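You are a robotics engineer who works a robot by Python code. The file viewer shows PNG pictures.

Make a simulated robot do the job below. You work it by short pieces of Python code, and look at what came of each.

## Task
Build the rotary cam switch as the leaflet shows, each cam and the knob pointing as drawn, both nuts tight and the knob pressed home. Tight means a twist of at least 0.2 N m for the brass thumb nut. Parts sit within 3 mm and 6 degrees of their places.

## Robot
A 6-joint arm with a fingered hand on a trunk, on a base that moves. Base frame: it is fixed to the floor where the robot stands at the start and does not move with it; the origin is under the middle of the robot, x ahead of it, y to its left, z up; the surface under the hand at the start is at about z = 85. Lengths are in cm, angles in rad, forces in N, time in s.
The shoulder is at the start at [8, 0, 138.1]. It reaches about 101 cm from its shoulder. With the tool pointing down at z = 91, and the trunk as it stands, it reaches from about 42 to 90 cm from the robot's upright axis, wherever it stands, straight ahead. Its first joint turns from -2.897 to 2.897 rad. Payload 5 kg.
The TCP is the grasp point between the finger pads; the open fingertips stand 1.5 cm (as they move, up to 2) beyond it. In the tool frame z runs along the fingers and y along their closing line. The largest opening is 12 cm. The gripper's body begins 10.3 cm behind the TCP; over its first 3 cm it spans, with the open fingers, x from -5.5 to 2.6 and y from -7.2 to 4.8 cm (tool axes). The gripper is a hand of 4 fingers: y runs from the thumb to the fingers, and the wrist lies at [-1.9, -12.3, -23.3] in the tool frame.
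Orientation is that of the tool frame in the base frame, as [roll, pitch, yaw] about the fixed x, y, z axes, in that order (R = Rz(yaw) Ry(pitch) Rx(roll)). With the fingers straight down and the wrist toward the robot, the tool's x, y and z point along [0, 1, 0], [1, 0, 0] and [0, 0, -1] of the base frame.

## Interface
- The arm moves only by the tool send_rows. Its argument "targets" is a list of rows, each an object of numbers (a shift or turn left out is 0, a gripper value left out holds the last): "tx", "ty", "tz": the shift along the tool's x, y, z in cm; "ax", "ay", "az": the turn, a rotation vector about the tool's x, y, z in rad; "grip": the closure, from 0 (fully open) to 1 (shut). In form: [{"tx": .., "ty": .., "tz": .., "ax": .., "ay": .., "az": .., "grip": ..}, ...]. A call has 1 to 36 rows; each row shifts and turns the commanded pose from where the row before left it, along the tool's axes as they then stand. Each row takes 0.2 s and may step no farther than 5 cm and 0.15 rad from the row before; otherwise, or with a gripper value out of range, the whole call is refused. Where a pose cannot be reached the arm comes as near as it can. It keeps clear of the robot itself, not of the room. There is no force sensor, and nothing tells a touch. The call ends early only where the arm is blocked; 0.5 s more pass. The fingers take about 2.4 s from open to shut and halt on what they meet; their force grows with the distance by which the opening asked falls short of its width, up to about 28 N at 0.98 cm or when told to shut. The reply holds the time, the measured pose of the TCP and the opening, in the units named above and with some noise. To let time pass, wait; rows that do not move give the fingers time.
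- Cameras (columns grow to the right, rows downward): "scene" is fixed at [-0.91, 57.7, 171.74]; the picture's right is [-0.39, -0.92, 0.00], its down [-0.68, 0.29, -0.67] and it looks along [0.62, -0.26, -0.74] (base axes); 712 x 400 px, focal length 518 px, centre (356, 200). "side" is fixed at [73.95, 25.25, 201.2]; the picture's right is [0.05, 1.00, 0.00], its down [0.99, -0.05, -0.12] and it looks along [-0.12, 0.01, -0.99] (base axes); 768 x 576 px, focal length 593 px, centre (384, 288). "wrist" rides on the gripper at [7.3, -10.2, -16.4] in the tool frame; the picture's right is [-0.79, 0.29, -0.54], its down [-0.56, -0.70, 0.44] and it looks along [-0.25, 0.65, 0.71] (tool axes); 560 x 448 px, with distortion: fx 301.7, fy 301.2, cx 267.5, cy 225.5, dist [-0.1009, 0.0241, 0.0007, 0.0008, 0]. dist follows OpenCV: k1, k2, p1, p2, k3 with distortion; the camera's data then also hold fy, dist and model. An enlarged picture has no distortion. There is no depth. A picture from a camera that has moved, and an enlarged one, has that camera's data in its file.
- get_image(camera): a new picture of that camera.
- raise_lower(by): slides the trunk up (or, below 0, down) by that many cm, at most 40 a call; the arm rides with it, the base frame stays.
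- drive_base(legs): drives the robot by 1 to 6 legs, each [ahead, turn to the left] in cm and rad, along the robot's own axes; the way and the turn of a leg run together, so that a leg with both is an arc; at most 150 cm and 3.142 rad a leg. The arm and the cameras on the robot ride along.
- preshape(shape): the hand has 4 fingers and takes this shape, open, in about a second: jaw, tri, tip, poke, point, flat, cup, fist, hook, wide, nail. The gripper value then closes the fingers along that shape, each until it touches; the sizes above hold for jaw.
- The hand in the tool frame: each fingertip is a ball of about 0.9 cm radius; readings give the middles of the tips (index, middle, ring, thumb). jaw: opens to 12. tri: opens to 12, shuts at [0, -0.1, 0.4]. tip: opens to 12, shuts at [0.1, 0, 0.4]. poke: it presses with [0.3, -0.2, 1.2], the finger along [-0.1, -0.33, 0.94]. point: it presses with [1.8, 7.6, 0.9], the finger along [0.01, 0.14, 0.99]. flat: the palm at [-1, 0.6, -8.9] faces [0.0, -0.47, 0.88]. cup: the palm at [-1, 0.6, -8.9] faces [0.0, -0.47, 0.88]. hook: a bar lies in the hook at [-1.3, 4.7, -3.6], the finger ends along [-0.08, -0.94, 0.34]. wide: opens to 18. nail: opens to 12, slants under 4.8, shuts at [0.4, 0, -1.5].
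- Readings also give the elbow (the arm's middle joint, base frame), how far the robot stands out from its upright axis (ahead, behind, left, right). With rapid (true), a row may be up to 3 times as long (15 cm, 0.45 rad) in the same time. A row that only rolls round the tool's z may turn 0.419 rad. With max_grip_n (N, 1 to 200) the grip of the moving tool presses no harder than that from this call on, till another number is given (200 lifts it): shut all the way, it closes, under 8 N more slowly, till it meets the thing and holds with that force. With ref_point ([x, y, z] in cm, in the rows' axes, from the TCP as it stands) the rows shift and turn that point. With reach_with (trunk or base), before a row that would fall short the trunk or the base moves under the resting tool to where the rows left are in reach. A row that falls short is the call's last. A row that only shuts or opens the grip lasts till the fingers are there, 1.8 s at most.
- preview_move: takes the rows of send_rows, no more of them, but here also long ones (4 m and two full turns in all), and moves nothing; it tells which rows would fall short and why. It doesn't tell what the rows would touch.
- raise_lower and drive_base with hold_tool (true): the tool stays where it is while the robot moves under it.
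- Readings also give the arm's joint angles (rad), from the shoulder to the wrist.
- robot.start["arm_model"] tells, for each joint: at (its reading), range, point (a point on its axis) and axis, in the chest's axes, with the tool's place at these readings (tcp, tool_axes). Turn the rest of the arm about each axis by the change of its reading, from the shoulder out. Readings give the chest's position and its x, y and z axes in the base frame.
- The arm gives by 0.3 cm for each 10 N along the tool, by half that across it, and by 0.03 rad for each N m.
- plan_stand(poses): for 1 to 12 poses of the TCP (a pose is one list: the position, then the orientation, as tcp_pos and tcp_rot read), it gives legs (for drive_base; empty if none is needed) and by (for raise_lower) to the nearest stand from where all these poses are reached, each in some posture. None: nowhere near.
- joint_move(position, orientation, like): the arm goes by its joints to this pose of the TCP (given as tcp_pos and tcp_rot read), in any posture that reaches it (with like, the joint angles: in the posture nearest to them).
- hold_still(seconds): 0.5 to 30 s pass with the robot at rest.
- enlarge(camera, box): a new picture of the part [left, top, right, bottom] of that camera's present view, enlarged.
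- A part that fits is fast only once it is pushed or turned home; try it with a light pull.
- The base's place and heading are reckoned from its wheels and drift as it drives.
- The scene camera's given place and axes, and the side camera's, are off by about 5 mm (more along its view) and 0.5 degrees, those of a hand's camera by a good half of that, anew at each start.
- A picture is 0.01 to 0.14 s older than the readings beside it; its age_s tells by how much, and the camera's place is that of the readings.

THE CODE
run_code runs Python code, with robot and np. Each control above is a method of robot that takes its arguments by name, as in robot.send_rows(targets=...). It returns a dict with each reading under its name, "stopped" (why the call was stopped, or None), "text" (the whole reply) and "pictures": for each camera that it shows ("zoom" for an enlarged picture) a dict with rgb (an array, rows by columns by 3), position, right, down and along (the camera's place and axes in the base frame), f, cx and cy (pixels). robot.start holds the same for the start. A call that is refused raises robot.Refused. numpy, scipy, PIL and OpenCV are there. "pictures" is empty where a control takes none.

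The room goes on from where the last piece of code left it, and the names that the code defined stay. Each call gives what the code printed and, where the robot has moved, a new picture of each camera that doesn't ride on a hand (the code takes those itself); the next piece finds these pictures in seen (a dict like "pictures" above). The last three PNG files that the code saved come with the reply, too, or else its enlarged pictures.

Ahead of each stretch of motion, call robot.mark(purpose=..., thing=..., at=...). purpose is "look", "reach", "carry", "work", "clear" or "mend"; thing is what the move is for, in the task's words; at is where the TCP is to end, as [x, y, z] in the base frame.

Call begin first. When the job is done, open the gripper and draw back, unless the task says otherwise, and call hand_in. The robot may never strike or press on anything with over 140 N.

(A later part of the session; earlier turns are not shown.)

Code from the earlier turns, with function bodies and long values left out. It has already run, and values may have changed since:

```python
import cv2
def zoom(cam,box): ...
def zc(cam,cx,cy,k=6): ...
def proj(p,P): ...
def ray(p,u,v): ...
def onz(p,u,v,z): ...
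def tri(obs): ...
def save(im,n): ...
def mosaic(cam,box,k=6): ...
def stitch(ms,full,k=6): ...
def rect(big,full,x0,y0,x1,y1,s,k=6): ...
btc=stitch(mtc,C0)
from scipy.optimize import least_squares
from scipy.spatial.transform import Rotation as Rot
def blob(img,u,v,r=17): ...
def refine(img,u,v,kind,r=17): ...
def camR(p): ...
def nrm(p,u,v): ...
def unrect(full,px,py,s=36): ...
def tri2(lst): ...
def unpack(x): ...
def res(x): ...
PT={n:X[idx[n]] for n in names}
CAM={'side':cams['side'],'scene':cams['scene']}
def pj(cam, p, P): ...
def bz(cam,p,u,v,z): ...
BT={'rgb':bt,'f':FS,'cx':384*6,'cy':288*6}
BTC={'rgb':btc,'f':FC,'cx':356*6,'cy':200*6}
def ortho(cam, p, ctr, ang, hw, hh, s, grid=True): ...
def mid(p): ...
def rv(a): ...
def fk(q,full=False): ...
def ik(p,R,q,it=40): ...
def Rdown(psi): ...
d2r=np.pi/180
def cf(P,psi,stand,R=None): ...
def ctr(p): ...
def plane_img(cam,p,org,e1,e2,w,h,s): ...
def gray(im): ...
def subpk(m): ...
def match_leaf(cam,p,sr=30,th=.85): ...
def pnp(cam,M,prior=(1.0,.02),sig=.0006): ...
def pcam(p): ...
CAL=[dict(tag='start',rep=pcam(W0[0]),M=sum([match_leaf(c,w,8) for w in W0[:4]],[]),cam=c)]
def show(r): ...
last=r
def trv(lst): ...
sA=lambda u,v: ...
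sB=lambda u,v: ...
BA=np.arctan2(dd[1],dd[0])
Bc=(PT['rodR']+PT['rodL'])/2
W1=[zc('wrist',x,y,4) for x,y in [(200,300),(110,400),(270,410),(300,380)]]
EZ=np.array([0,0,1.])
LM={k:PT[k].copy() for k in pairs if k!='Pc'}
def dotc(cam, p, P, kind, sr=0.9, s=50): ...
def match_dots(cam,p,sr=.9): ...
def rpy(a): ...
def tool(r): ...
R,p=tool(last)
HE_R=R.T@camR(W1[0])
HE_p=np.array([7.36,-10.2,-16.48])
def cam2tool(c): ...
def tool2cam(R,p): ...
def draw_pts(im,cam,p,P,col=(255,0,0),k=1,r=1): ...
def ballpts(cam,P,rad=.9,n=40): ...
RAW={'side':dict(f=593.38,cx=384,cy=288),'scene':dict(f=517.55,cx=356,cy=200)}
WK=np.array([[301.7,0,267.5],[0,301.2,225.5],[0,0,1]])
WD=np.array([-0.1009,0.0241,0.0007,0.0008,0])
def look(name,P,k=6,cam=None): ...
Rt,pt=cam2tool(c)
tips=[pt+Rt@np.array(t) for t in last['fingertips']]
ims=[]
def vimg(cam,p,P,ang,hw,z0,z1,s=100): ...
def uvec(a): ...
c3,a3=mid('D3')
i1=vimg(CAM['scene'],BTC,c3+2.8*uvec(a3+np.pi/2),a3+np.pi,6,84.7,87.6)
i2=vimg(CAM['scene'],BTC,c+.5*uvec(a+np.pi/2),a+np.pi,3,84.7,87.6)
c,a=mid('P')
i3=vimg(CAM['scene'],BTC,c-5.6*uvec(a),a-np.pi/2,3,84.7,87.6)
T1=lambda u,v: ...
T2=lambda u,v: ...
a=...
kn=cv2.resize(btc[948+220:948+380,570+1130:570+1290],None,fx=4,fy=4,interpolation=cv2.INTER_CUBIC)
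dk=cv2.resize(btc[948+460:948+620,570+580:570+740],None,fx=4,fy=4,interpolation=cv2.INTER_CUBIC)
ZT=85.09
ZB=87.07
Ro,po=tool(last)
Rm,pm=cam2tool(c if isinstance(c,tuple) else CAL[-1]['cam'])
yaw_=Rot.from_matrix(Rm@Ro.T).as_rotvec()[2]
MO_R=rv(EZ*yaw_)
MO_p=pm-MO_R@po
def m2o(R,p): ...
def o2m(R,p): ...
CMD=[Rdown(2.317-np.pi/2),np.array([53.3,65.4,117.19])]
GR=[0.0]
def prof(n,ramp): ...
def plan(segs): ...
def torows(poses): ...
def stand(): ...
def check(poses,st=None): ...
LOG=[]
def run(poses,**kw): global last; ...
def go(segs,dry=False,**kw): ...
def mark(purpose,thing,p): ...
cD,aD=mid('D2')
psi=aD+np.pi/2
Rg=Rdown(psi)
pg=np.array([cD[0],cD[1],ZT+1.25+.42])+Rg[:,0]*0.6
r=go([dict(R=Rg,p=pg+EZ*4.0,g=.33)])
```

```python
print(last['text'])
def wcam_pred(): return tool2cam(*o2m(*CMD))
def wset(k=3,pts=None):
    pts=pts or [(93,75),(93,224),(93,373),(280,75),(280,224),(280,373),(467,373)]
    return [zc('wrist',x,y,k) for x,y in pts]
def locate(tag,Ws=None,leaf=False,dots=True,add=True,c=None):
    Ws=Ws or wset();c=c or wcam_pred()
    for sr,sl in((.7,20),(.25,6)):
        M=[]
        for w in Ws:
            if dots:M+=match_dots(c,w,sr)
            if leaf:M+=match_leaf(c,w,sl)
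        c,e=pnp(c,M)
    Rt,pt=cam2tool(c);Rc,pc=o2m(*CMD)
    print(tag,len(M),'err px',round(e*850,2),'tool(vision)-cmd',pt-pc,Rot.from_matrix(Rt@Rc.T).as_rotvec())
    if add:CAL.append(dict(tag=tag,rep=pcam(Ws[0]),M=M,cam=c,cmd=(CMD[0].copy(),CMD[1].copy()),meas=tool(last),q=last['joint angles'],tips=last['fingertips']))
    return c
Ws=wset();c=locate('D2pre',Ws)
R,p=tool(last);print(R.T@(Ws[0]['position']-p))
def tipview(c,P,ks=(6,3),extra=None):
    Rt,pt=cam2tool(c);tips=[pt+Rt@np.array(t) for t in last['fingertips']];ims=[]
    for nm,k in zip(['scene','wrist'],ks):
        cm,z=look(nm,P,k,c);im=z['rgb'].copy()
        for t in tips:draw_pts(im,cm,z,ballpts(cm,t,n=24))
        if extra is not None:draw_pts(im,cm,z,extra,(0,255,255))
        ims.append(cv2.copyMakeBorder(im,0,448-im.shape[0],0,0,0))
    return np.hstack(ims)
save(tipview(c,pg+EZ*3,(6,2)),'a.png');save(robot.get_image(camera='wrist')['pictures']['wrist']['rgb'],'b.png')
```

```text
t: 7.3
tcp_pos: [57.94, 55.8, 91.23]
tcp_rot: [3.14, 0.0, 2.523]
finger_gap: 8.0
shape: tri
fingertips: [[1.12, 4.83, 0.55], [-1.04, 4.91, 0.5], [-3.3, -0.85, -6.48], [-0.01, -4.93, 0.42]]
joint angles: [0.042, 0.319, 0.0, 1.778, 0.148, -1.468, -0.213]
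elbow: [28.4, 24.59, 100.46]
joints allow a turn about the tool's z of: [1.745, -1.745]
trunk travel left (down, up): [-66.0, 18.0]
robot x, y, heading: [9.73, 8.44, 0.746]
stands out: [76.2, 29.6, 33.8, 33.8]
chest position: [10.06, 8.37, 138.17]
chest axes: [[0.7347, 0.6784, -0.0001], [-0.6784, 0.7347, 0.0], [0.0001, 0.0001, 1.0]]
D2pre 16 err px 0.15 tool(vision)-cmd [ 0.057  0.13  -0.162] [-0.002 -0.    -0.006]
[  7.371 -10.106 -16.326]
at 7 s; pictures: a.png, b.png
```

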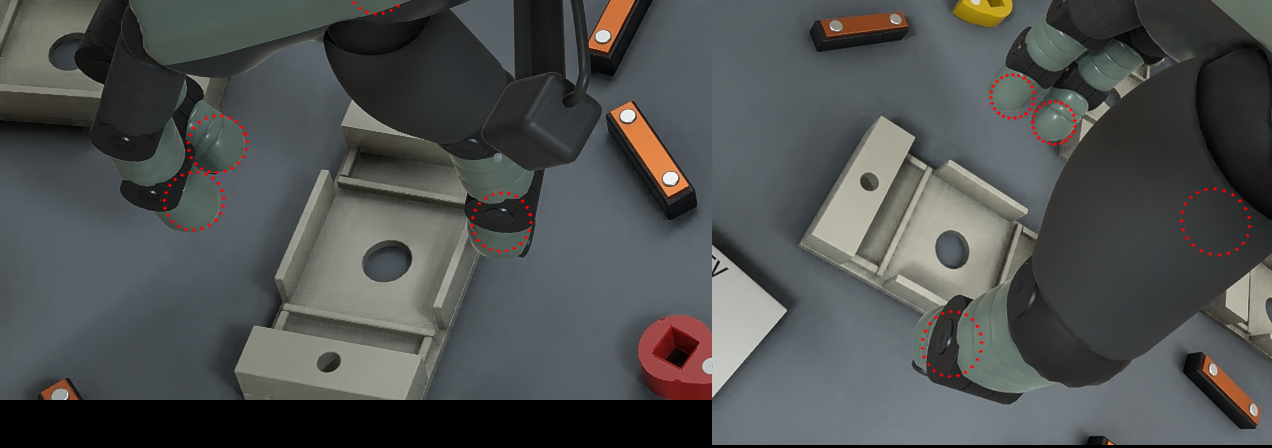

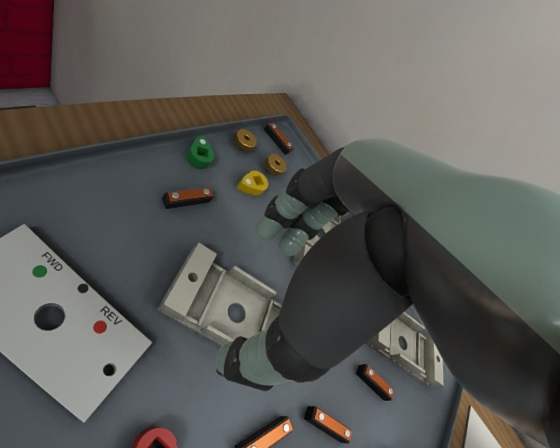

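```python
def shut(n,g=1.0,rows=1):
    return run([(CMD[0],CMD[1],g)]*rows,max_grip_n=n)
corr=np.array([-.05,-.13,.2])
go([dict(R=Rg,p=pg+corr,v=1.6)])
r=shut(12);print(r['fingertips'])
c=locate('D2grip');save(tipview(c,pg,(6,2)),'a.png')
```

```text
t 8.6 rows 5 tcpM [57.973 56.205 86.995] meas-cmd [0.033 0.027 0.035] [-0.     0.    -0.003] gap 8.02 trunk 138.17
t 10.5 rows 1 tcpM [57.973 56.215 87.005] meas-cmd [0.033 0.037 0.045] [-0.    -0.001 -0.006] gap 4.92 trunk 138.17
[[1.14, 3.28, 0.52], [-1.16, 3.35, 0.42], [-3.31, -0.76, -7.07], [0.02, -3.81, 0.38]]
D2grip 14 err px 0.16 tool(vision)-cmd [ 0.114  0.165 -0.094] [-0.002 -0.001 -0.006]
at 10 s; pictures: scene, side, a.png
```

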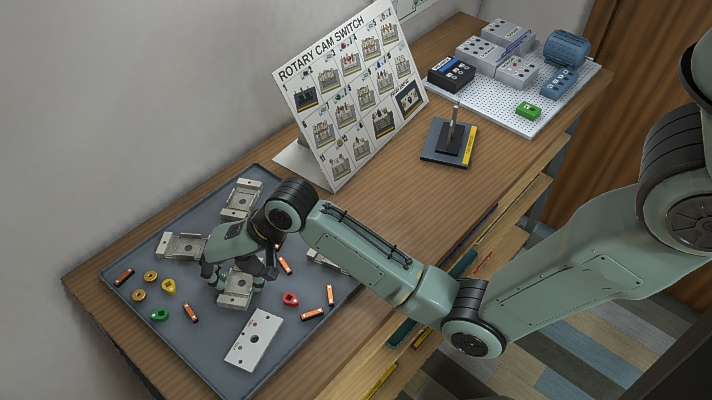

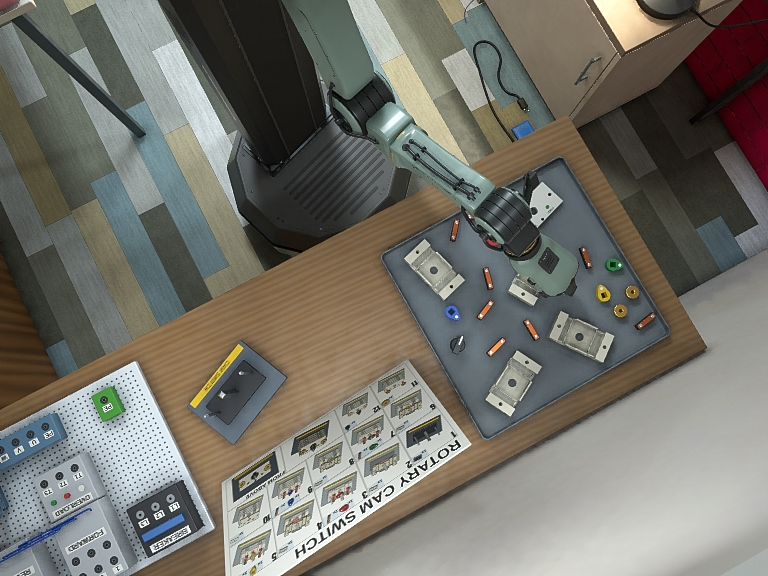

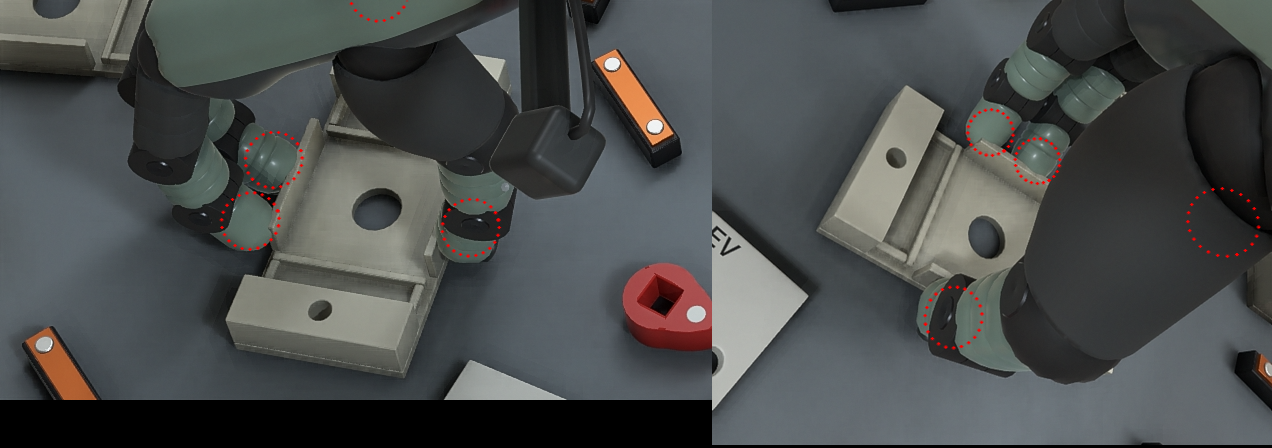

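```python
Bx=uvec(BA);By=uvec(BA+np.pi/2);B0=np.array([Bc[0],Bc[1],ZB]);RB=np.array([Bx,By,EZ]).T
for k in('D2a','D2b'):LM.pop(k)
Rp=Rdown(BA+np.pi/2);ph=B0+Rp[:,0]*0.6+By*0.25;ph[2]=96.8+1.0+1.75
mark('carry','first deck',[*ph[:2],88.8])
p1=o2m(*CMD)[1]
P=go([dict(R=Rg,p=[p1[0],p1[1],ph[2]+.5],v=3),dict(R=Rp,p=ph,ov=4,ramp=4)])
Ws=wset();c=locate('hov1',Ws,leaf=True,dots=False)
save(tipview(c,ph-EZ*1,(5,2)),'a.png');save(look('side',ph,5)[1]['rgb'],'b.png');print(last['fingertips'])
```

```text
t 15.7 rows 23 tcpM [78.228 -2.058 99.635] meas-cmd [ 0.138 -0.043  0.085] [ 0.003 -0.003 -0.   ] gap 4.83 trunk 138.17
hov1 82 err px 0.08 tool(vision)-cmd [ 0.254 -0.125 -0.303] [ 0.007 -0.007  0.006]
[[1.1, 3.25, 0.47], [-1.11, 3.32, 0.45], [-3.28, -0.53, -7.86], [0.02, -3.81, 0.38]]
at 16 s; pictures: scene, side, a.png, b.png
```

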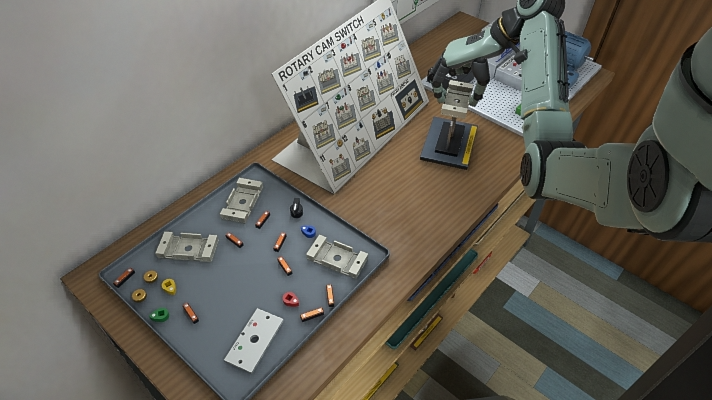

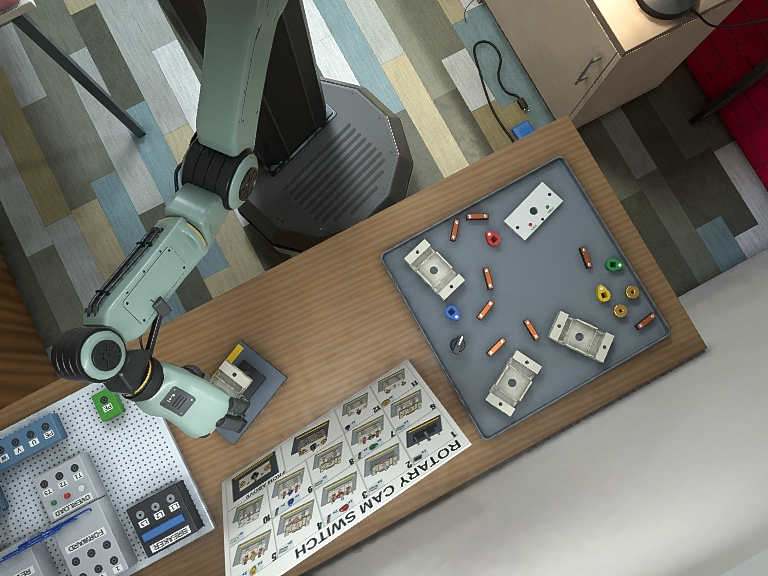

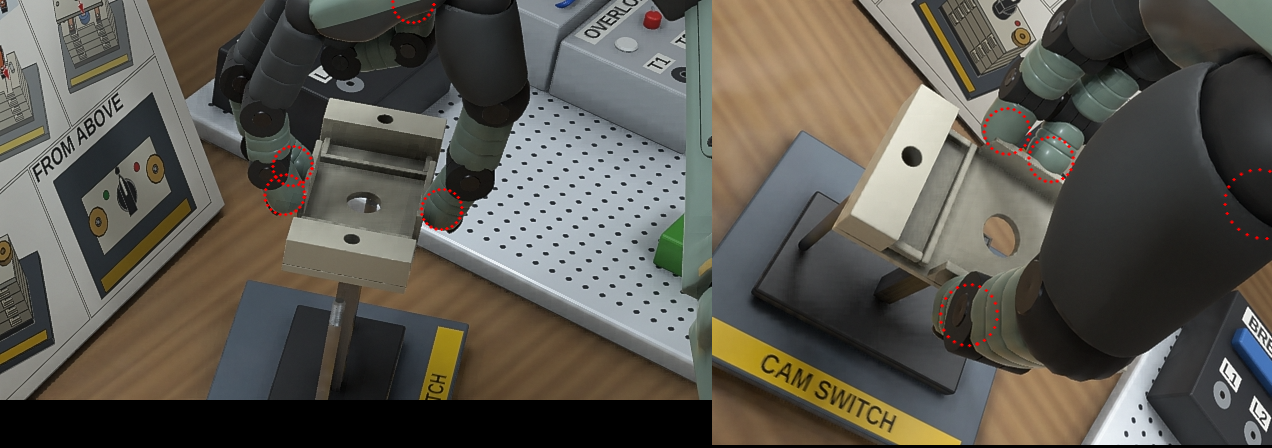

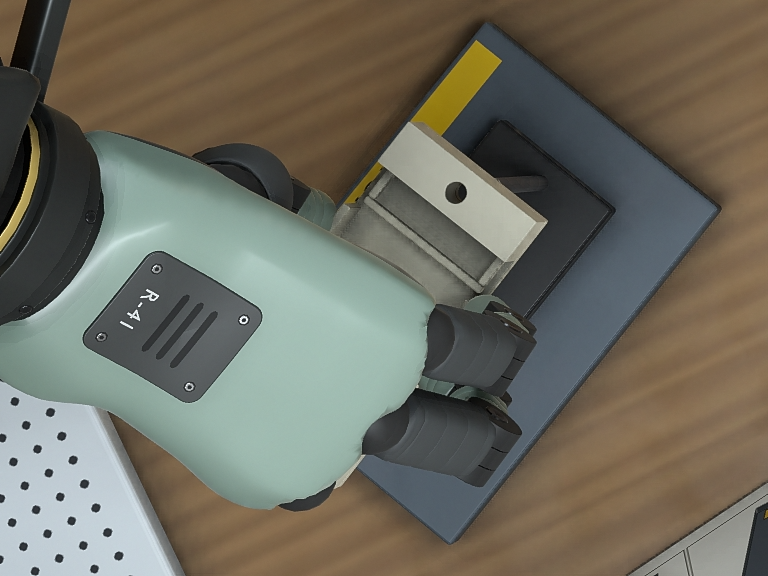

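```python
from scipy.ndimage import map_coordinates
from scipy.optimize import minimize
def seg(a,b,step=.15,trim=.08):
    a=np.array(a,float);b=np.array(b,float);L=np.linalg.norm(b-a);t=(b-a)/L;n=max(int((L-2*trim)/step),2)
    s=np.linspace(trim,L-trim,n)[:,None];return np.c_[a+s*t,np.tile(t,(n,1))]
def poly(pts,z,**k):
    return np.vstack([seg([*pts[i],z],[*pts[(i+1)%len(pts)],z],**k) for i in range(len(pts))])
def rectE(x0,x1,y0,y1,z,**k):return poly([(x0,y0),(x1,y0),(x1,y1),(x0,y1)],z,**k)
def circ(x,y,z,r,n=24,a0=0,a1=2*np.pi):
    t=np.linspace(a0,a1,n,endpoint=False);return np.c_[x+r*np.cos(t),y+r*np.sin(t),z+0*t,-np.sin(t),np.cos(t),0*t]
class Mod:
    def __init__(s,E,boxes=()):s.E=np.vstack(E);s.boxes=np.array(boxes,float).reshape(-1,6)
DECK=Mod([rectE(3.9,5.6,-2.8,2.8,1.8),rectE(-5.6,-3.9,-2.8,2.8,1.8),circ(4.7,0,1.8,.375,30),circ(-4.7,0,1.8,.375,30),circ(0,0,.4,.8,30),
   rectE(-2.15,2.15,2.52,2.8,1.8,step=.25),rectE(-2.15,2.15,-2.8,-2.52,1.8,step=.25),rectE(-5.6,5.6,-2.8,2.8,0,step=.25)]+[seg([x,y,0],[x,y,1.8]) for x in(-5.6,5.6) for y in(-2.8,2.8)],
   [(3.9,5.6,-2.8,2.8,0,1.8),(-5.6,-3.9,-2.8,2.8,0,1.8),(-2.15,2.15,2.52,2.8,0,1.8),(-2.15,2.15,-2.8,-2.52,0,1.8),(-5.6,5.6,-2.8,2.8,0,.39)])
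def hidden(P,c,boxes,eps=.02):
    d=c-P;h=np.zeros(len(P),bool)
    with np.errstate(divide='ignore',invalid='ignore'):
        for b in boxes:
            lo=b[[0,2,4]]+eps;hi=b[[1,3,5]]-eps;t1=(lo-P)/d;t2=(hi-P)/d
            tn=np.minimum(t1,t2).max(1);tf=np.maximum(t1,t2).min(1);h|=(tf>np.maximum(tn,0))&(tn<1)
    return h
def handmask(rgb,dark=True):
    f=cv2.GaussianBlur(rgb,(0,0),1.2).astype(int);r,g,b=f[...,0],f[...,1],f[...,2]
    m=(g-r>=8)&(g-b>=2)&(g-r<60)&(g-b<35)
    return cv2.dilate(cv2.morphologyEx(m.astype('u1'),cv2.MORPH_OPEN,np.ones((3,3),'u1')),np.ones((7,7),'u1'))>0
class View:
    def __init__(s,cam,p,name=''):
        s.cam,s.p,s.name=cam,p,name;s.im=np.sqrt(p['rgb'].astype('f4')+8)*16;s.mask=handmask(p['rgb']);s.G={}
    def grad(s,sig):
        if sig not in s.G:
            b=cv2.GaussianBlur(s.im,(0,0),.8);gx=cv2.Sobel(b,cv2.CV_32F,1,0)/8;gy=cv2.Sobel(b,cv2.CV_32F,0,1)/8
            m=np.sqrt((gx**2+gy**2).mean(2));k=np.minimum(m,6)/(m+1e-3)*(~s.mask)*(m>1.5);k=k/(m+1e-3)
            T=[(gx*gx).mean(2)*k,(gx*gy).mean(2)*k,(gy*gy).mean(2)*k];s.G[sig]=[cv2.GaussianBlur(t.astype('f4'),(0,0),sig) for t in T]
        return s.G[sig]
def edgepts(mod,R,p,v,occ=None):
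    E=mod.E;cl=R.T@(v.cam[1]-p);E=E[~hidden(E[:,:3],cl,mod.boxes)]
    P=E[:,:3]@R.T+p
    if occ is not None: k=~occ(P,v.cam[1]);E=E[k];P=P[k]
    uv=pj(v.cam,v.p,P);t=pj(v.cam,v.p,P+.01*E[:,3:]@R.T)-uv;t/=np.linalg.norm(t,axis=1)[:,None]+1e-9
    H,W=v.im.shape[:2];k=(uv[:,0]>6)&(uv[:,0]<W-7)&(uv[:,1]>6)&(uv[:,1]<H-7)
    return E[k],uv[k],t[k]
def pert(R,p,x):return rv(x[:3])@R,p+x[3:]
def coarse(mod,R,p,views,rng=(.1,.1,.05,.3,.3,.3),n=8,occ=None,piv=None):
    rng=np.array(rng,float);EE=[edgepts(mod,R,p,v,occ) for v in views]
    sc=[v.p['f']/np.linalg.norm(p-v.cam[1]) for v in views]
    def cost(y,w):
        R2,p2=pert(R,p,y*rng);tot=0
        for v,(E,uv,t),s in zip(views,EE,sc):
            if len(E)==0:continue
            G=v.grad(round(max(w*s,1),1));u=pj(v.cam,v.p,E[:,:3]@R2.T+p2);cc=[u[:,1],u[:,0]];nx,ny=-t[:,1],t[:,0]
            a,b,c_=[map_coordinates(g,cc,order=1) for g in G];tot+=(a*nx*nx+2*b*nx*ny+c_*ny*ny).sum()*max(w*s,1)
        return -tot+3*(y**2).sum()
    best=[];rs=np.random.RandomState(0)
    for i in range(n):
        y=rs.randn(6)*.6*(i>0)
        for w in(.12,.05):y=minimize(cost,y,args=(w,),method='BFGS',options=dict(eps=1e-3,maxiter=25)).x
        best.append((cost(y,.05),y))
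    best.sort(key=lambda b:b[0]);return pert(R,p,best[0][1]*rng)
def measure(mod,R,p,v,L,occ=None,th=2.5):
    E,uv,t=edgepts(mod,R,p,v,occ)
    if len(E)==0:return E,uv,t
    nn=np.c_[-t[:,1],t[:,0]];Lp=max(L*v.p['f']/np.linalg.norm(p-v.cam[1]),2.);s=np.arange(-Lp-2,Lp+2.01,.5)
    pr=0
    for o in(-1.5,0,1.5):
        q=uv[:,None]+nn[:,None]*s[None,:,None]+t[:,None]*o
        pr=pr+np.stack([map_coordinates(v.im[...,c],[q[...,1],q[...,0]],order=1,mode='nearest') for c in range(3)],-1)/3
    from scipy.ndimage import gaussian_filter1d
    g=np.sqrt((gaussian_filter1d(pr,1.6,axis=1,order=1)**2).mean(2))*2
    pk=np.zeros_like(g,bool);pk[:,1:-1]=(g[:,1:-1]>=g[:,:-2])&(g[:,1:-1]>g[:,2:]);pk&=np.abs(s)<=Lp
    sc=np.where(pk,np.sqrt(g)*np.exp(-.5*(s/Lp*1.2)**2),0);j=sc.argmax(1);i=np.arange(len(E));j=np.clip(j,1,len(s)-2)
    a,b,c_=g[i,j-1],g[i,j],g[i,j+1];d=s[j]+.5*np.clip(.5*(a-c_)/(a-2*b+c_-1e-9),-.5,.5)
    q=uv+nn*d[:,None];H,W=v.mask.shape
    ok=(sc.max(1)>0)&(b>th)&~v.mask[np.clip(q[:,1].astype(int),0,H-1),np.clip(q[:,0].astype(int),0,W-1)]
    return E[ok],q[ok],nn[ok]
def fine(mod,R,p,views,prior=(.2,.2,.2,1,1,1),Ls=(.12,.08,.05,.05),occ=None,verb=True):
    R0,p0=R,p;x=np.zeros(6);prior=np.array(prior,float)
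    for L in Ls:
        R,p=pert(R0,p0,x);MM=[measure(mod,R,p,v,L,occ) for v in views]
        def f(x):
            R2,p2=pert(R0,p0,x);r=[]
            for v,(E,q,nn) in zip(views,MM):
                if len(E):r.append(((pj(v.cam,v.p,E[:,:3]@R2.T+p2)-q)*nn).sum(1)/max(.02*v.p['f']/np.linalg.norm(p-v.cam[1]),.7))
            return np.concatenate(r+[x/prior])
        s=least_squares(f,x,loss='cauchy');x=s.x
    if verb:print('fit n',[len(m[0]) for m in MM],'med',round(float(np.median(np.abs(s.fun[:-6]))),2),'sd',np.sqrt(np.diag(np.linalg.inv(s.jac.T@s.jac))))
    return pert(R0,p0,x)
def overlay(mods,views,P,half=4.5,size=440,occ=None):
    ims=[]
    for v in views:
        s=v.p['f']/np.linalg.norm(P-v.cam[1]);k=size/(2*half*s);uc=pj(v.cam,v.p,P)[0]
        q=dict(f=v.p['f']*k,cx=(v.p['cx']-uc[0]-.5)*k+size/2,cy=(v.p['cy']-uc[1]-.5)*k+size/2)
        A=np.array([[k,0,size/2-.5-uc[0]*k],[0,k,size/2-.5-uc[1]*k]]);im=cv2.warpAffine(v.p['rgb'],A,(size,size),flags=cv2.INTER_CUBIC)
        for (mod,R,p),col in zip(mods,[(255,0,0),(0,255,255),(255,255,0),(255,0,255)]*3):
            E=edgepts(mod,R,p,v,occ)[0];draw_pts(im,v.cam,q,E[:,:3]@R.T+p,col,r=.8)
        ims.append(im)
    return np.hstack(ims)
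def views3(P,c,kw=3,which=('scene','side','wrist')):
    return [View(*look(n,P,kw if n=='wrist' else 6,c),n) for n in which]
def inbase(R,p,txt=''):
    a=Rot.from_matrix(RB.T@R).as_euler('xyz')/d2r;q=RB.T@(p-B0);print(txt,'in base frame: pos',q,'rpy deg',a.round(2));return q,a
Rt,pt=cam2tool(c);pd=pt-Rt[:,0]*.6-By*.25-EZ*1.75
V=views3(pd+EZ*1,c,2)
Rd,pd=coarse(DECK,rv(By*.12)@RB,pd,V[:2],rng=(.12,.12,.05,.3,.3,.3),n=14);Rd,pd=fine(DECK,Rd,pd,V[:2]);inbase(Rd,pd)
save(overlay([(DECK,Rd,pd)],V,pd+EZ*1,6.5,520),'a.png')
```

```text
fit n [390, 195] med 0.35 sd [0.001 0.001 0.001 0.003 0.003 0.003]
 in base frame: pos [ 0.19   0.062 10.56 ] rpy deg [ 0.38 -0.02  0.97]
at 16 s; pictures: a.png
```

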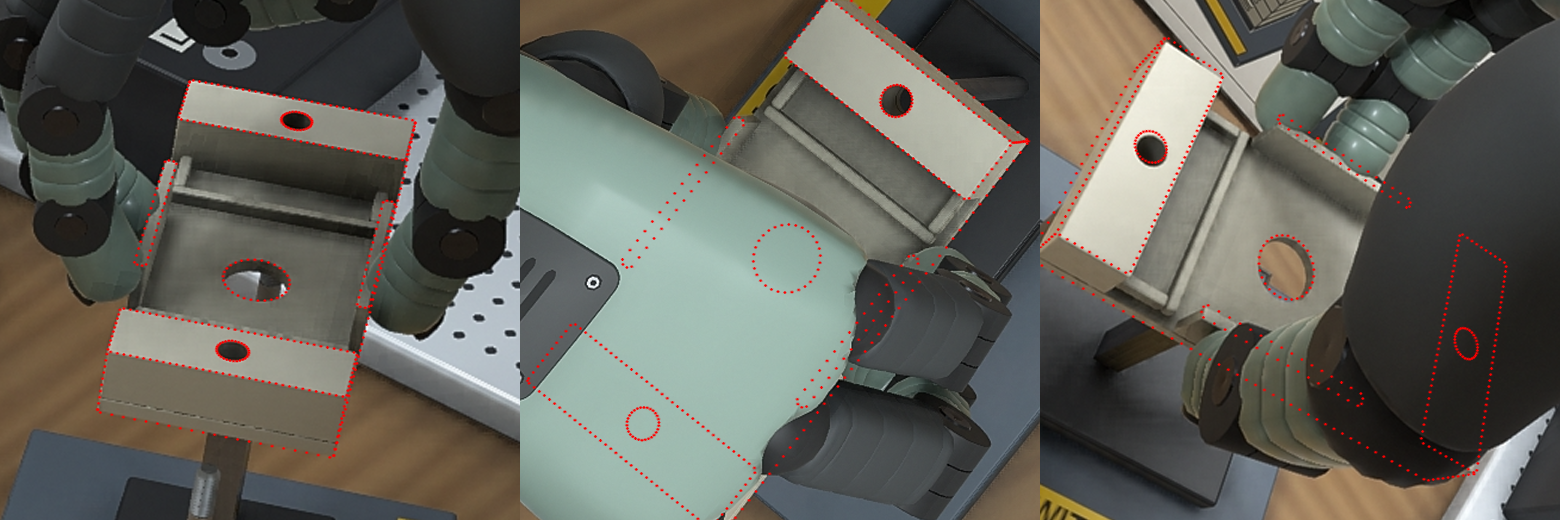

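```python
def want(Rd,pd,Rw,pw):
    Rc,pc=o2m(*CMD);D=Rw@Rd.T;return dict(R=D@Rc,p=np.array(pw)+D@(pc-pd))
def bp_(x,y,z):return B0+RB@np.array([x,y,z],float)
s=want(Rd,pd,RB,bp_(0,0,9.85));go([dict(**s,n=3)])
def refit(mod,R,p,which=('scene','side'),cz=1,co=False,c=None,kw=3,**k):
    V=views3(p+EZ*cz,c,kw,which)
    if co:R,p=coarse(mod,R,p,V,**(co if isinstance(co,dict) else {}))
    R,p=fine(mod,R,p,V,**k);inbase(R,p);return R,p,V
Rd,pd,V=refit(DECK,RB,bp_(0,0,9.85),co=dict(rng=(.02,.02,.02,.15,.15,.15),n=4))
save(overlay([(DECK,Rd,pd)],V,pd+EZ*1,6.5,450),'a.png')
```

```text
t 16.8 rows 3 tcpM [78.077 -2.    98.815] meas-cmd [ 0.151 -0.08  -0.024] [ 0.001 -0.004 -0.   ] gap 4.95 trunk 138.17
fit n [387, 189] med 0.34 sd [0.001 0.001 0.001 0.003 0.003 0.003]
 in base frame: pos [-0.016 -0.034  9.847] rpy deg [-0.07  0.65 -0.41]
at 17 s; pictures: scene, side, a.png
```

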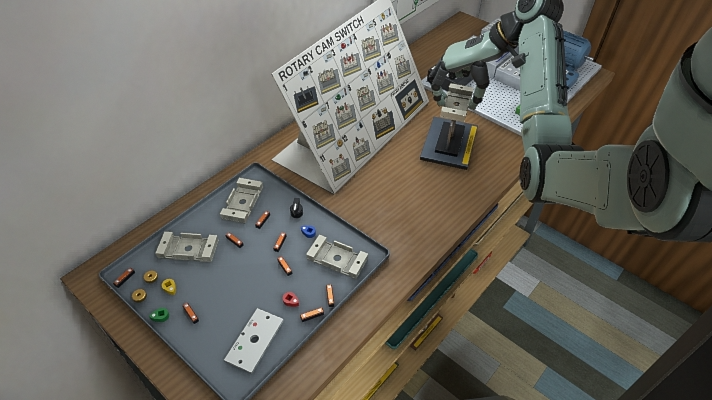

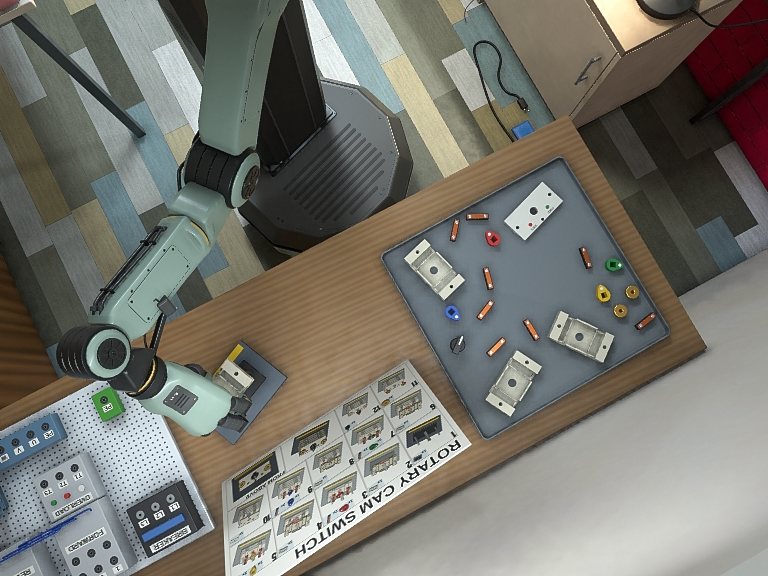

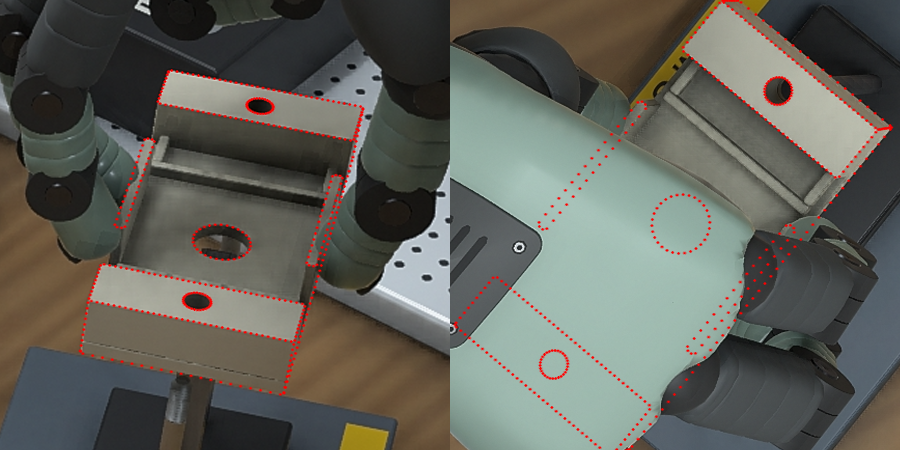

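```python
s=want(Rd,pd,RB,bp_(0,0,9.4));s2=want(Rd,pd,RB,bp_(0,0,7.4))
go([dict(**s,n=2),dict(**s2,n=5,ramp=1)])
Rd,pd,V=refit(DECK,RB,bp_(0,0,7.4),co=dict(rng=(.04,.04,.02,.15,.15,.3),n=4))
save(overlay([(DECK,Rd,pd)],V,pd+EZ*1,6.5,450),'a.png')
```

```text
t 18.4 rows 7 tcpM [77.975 -1.891 96.645] meas-cmd [0.039 0.006 0.262] [ 0.004 -0.005 -0.004] gap 5.01 trunk 138.18
fit n [401, 189] med 0.35 sd [0.001 0.001 0.001 0.003 0.003 0.004]
 in base frame: pos [-0.091 -0.004  7.662] rpy deg [ 0.03 -0.03 -0.7 ]
at 18 s; pictures: scene, side, a.png
```

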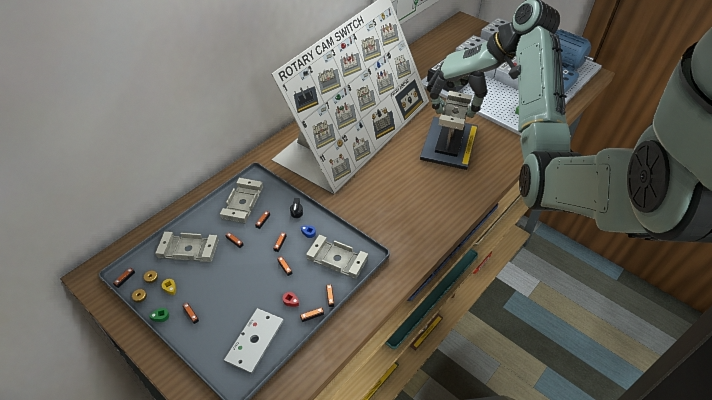

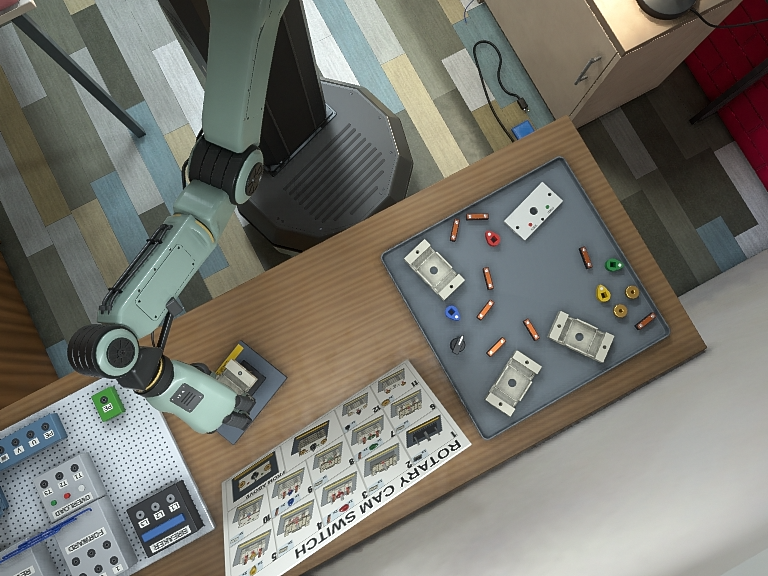

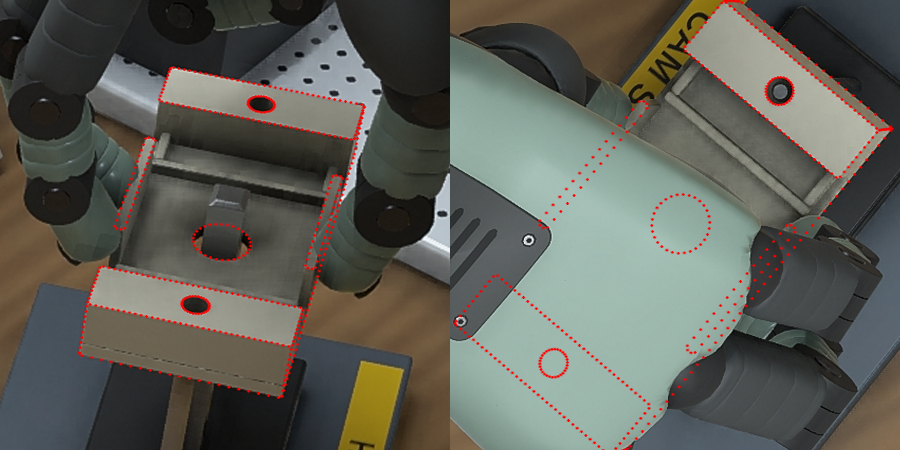

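```python
Rc,pc=o2m(*CMD)
go([dict(R=rv(EZ*.006)@Rc,p=pc+Bx*.07-EZ*5.4,v=1.0,ramp=2)])
Rd,pd,V=refit(DECK,RB,bp_(0,0,2.1),co=dict(rng=(.04,.04,.02,.15,.15,.3),n=4))
save(overlay([(DECK,Rd,pd)],V,pd+EZ*3,8,500),'a.png')
```

```text
t 20.3 rows 8 tcpM [78.027 -1.981 90.825] meas-cmd [ 0.037 -0.037 -0.158] [ 0.008 -0.    -0.002] gap 4.97 trunk 138.17
fit n [353, 177] med 0.26 sd [0.001 0.001 0.001 0.003 0.003 0.004]
 in base frame: pos [ 0.002 -0.013  1.908] rpy deg [-0.08 -0.77  0.57]
at 20 s; pictures: scene, side, a.png
```

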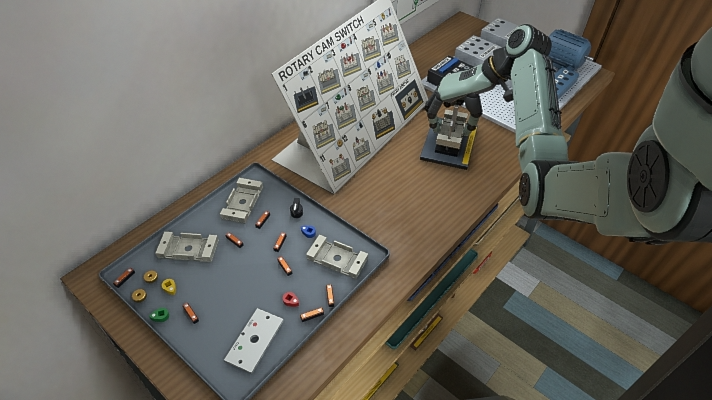

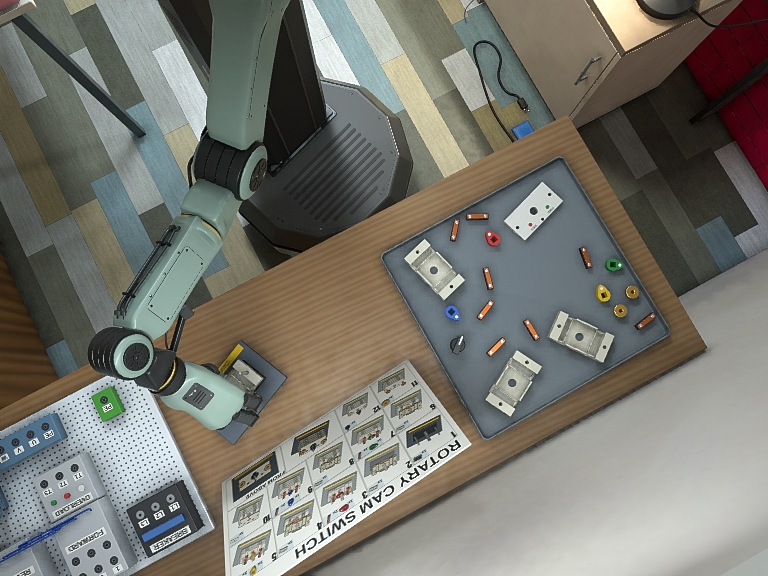

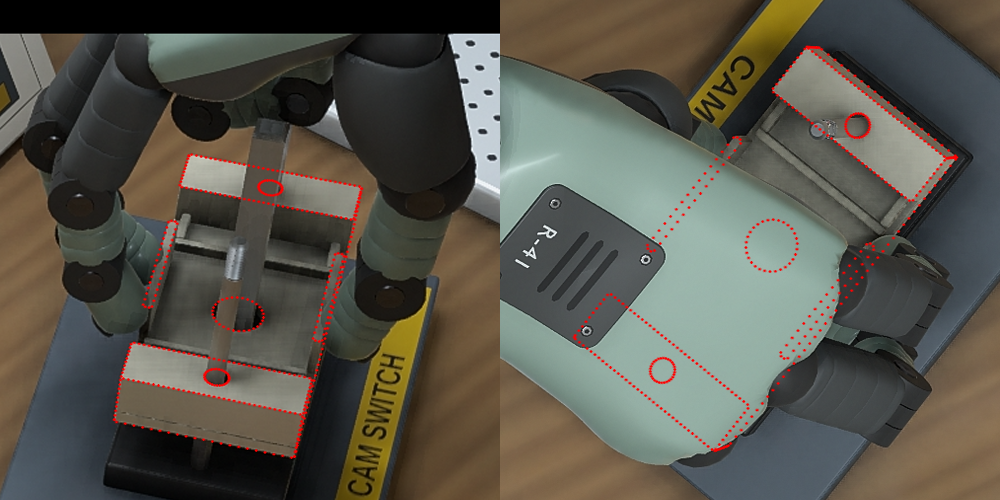

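```python
Rc,pc=o2m(*CMD)
go([dict(R=rv(-EZ*.005)@Rc,p=pc-EZ*1.95,v=.8,ramp=1.5)])
mark('clear','first deck',[*pc[:2],100])
run([(CMD[0],CMD[1],.38)])
Rc,pc=o2m(*CMD)
go([dict(R=Rc,p=[pc[0],pc[1],100.5],v=3)])
r=robot.preshape(shape='tip');last=r;GR[0]=0;print(r['fingertips'],r['finger_gap'])
Rd,pd,V=refit(DECK,RB,bp_(0,0,0),co=dict(rng=(.01,.01,.02,.1,.1,.1),n=3))
Ws=wset();c=locate('tipshape',Ws,leaf=True,dots=False)
save(overlay([(DECK,Rd,pd)],V,pd+EZ*1,7,450),'a.png');save(tipview(c,o2m(*CMD)[1]+EZ*3,(5,1.5)),'b.png')
```

```text
t 21.4 rows 4 tcpM [77.996 -1.941 89.015] meas-cmd [ 0.007  0.003 -0.018] [ 0.005 -0.001  0.002] gap 4.97 trunk 138.17
t 23.1 rows 1 tcpM [77.996 -1.951 89.055] meas-cmd [ 0.007 -0.007  0.022] [ 0.005 -0.002  0.004] gap 7.38 trunk 138.17
t 24.8 rows 7 tcpM [ 77.965  -1.871 100.435] meas-cmd [-0.023  0.073 -0.065] [ 0.006 -0.     0.003] gap 7.36 trunk 138.17
[[0.14, 6.81, 0.43], [-1.18, -0.41, -4.97], [-3.24, -0.93, -6.54], [0.02, -7.03, 0.25]] 11.91
fit n [394, 267] med 0.26 sd [0.001 0.001 0.    0.003 0.003 0.004]
 in base frame: pos [-0.011 -0.063 -0.004] rpy deg [-0.09  0.02  0.09]
tipshape 87 err px 0.09 tool(vision)-cmd [ 0.158 -0.12  -0.4  ] [ 0.008 -0.004  0.005]
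at 26 s; pictures: scene, side, a.png, b.png
```

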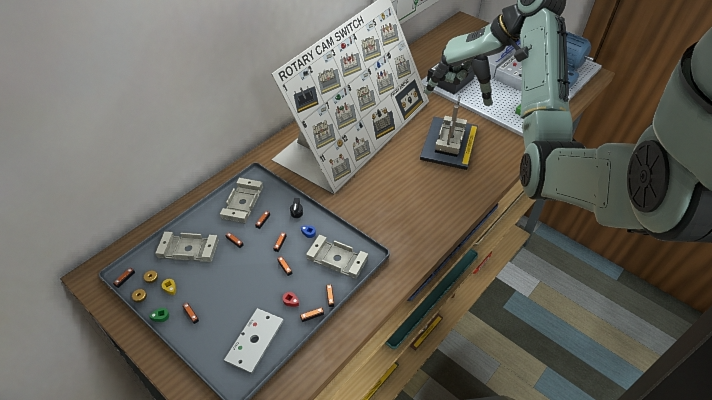

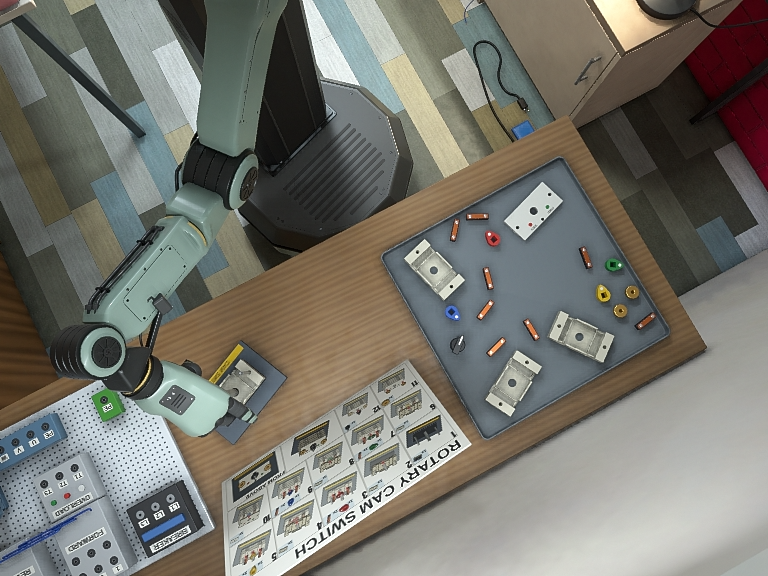

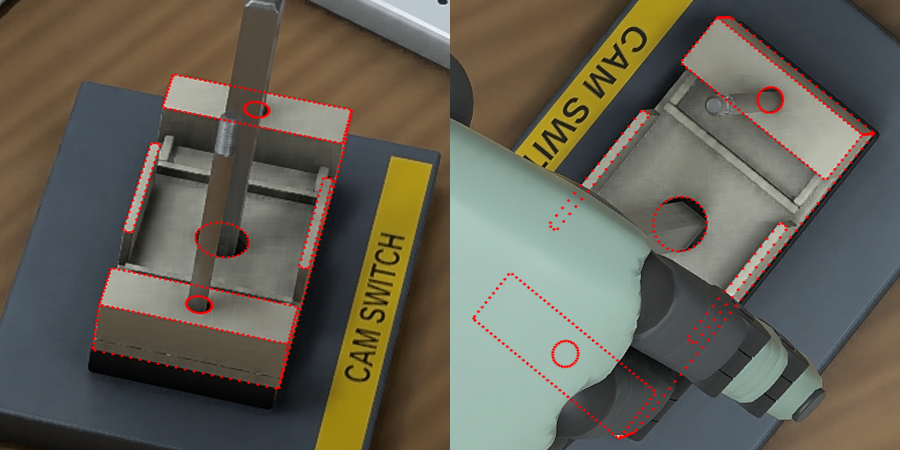

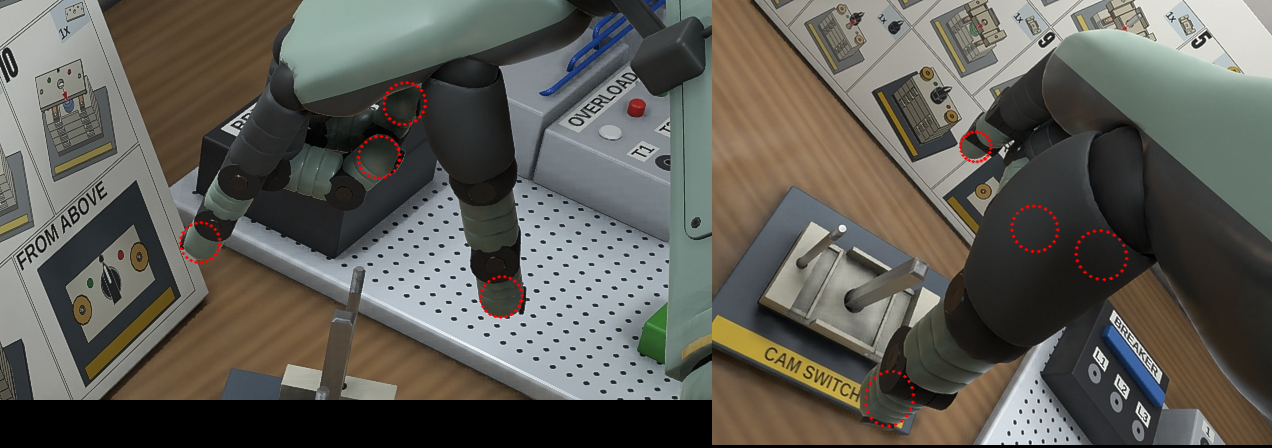

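```python
DK=[(Rd,pd)]
VS=View(CAM['side'],BT);VC=View(CAM['scene'],BTC)
def cropview(v,P,half=4.5):
    s=v.p['f']/np.linalg.norm(P-v.cam[1]);u,w=pj(v.cam,v.p,P)[0].astype(int);h=int(half*s)
    y1=min(w+h,v.p['rgb'].shape[0])
    return View(v.cam,dict(rgb=v.p['rgb'][w-h:y1,u-h:u+h].copy(),f=v.p['f'],cx=v.p['cx']-(u-h),cy=v.p['cy']-(w-h)))
def Rz(a):return rv(EZ*a)
CAM0=Mod([rectE(-.54,.54,-.54,.54,1.2,step=.08),circ(1.35,0,1.2,.3,20),circ(0,0,1.2,1.2,40,70*d2r,290*d2r)])
PART={};ims=[]
for n,a in [('red',-141.8),('blue',41.7),('green',88),('yellow',-168)]:
    R=Rz(a*d2r);p=PT[n]-1.35*R[:,0];p[2]=ZT;V=[cropview(VS,p),cropview(VC,p)]
    for v in V:v.mask[:]=False
    R,p=coarse(CAM0,R,p,V,rng=(.001,.001,.1,.1,.1,.01),n=4);R,p=fine(CAM0,R,p,V,prior=(.002,.002,.2,1,1,.05));PART[n]=(R,p);print(n,p,Rot.from_matrix(R).as_euler('xyz')/d2r)
    ims.append(ortho(CAM['side'],BT,p+EZ*1.2+R[:,0]*.5,np.arctan2(R[1,0],R[0,0]),2,1.5,160,grid=.5))
save(np.vstack([np.hstack(ims[:2]),np.hstack(ims[2:])]),'a.png')
BR=Mod([circ(-1.5,0,1.26,.28,20),circ(1.5,0,1.26,.28,20),rectE(-2.05,2.05,-.4,.4,1.15,step=.1),rectE(-2.15,2.15,-.5,.5,0,step=.15)],[(-2.15,2.15,-.5,.5,0,1.0),(-2.05,2.05,-.4,.4,0,1.15)])
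ims=[]
for i in range(1,9):
    p,a=mid('B%d'%i);p=p.copy();p[2]=ZT;PART['B%d'%i]=(Rz(a),p)
    if i in(1,3):V=[cropview(VS,p),cropview(VC,p)];ims.append(overlay([(BR,Rz(a),p)],V,p+EZ*.6,2.8,380))
save(np.hstack(ims),'b.png')
```

```text
fit n [104, 104] med 0.19 sd [0.002 0.002 0.004 0.004 0.004 0.006]
red [51.185 48.395 85.097] [   0.007    0.03  -142.392]
fit n [104, 104] med 0.22 sd [0.002 0.002 0.005 0.005 0.004 0.006]
blue [65.05  39.206 85.104] [-0.031 -0.037 42.078]
fit n [104, 104] med 0.23 sd [0.003 0.002 0.004 0.004 0.005 0.006]
green [57.293 71.277 85.091] [-0.011 -0.078 82.894]
fit n [104, 104] med 0.3 sd [0.003 0.002 0.004 0.005 0.004 0.007]
yellow [63.222 69.004 85.097] [  -0.034    0.061 -164.25 ]
at 26 s; pictures: a.png, b.png
```

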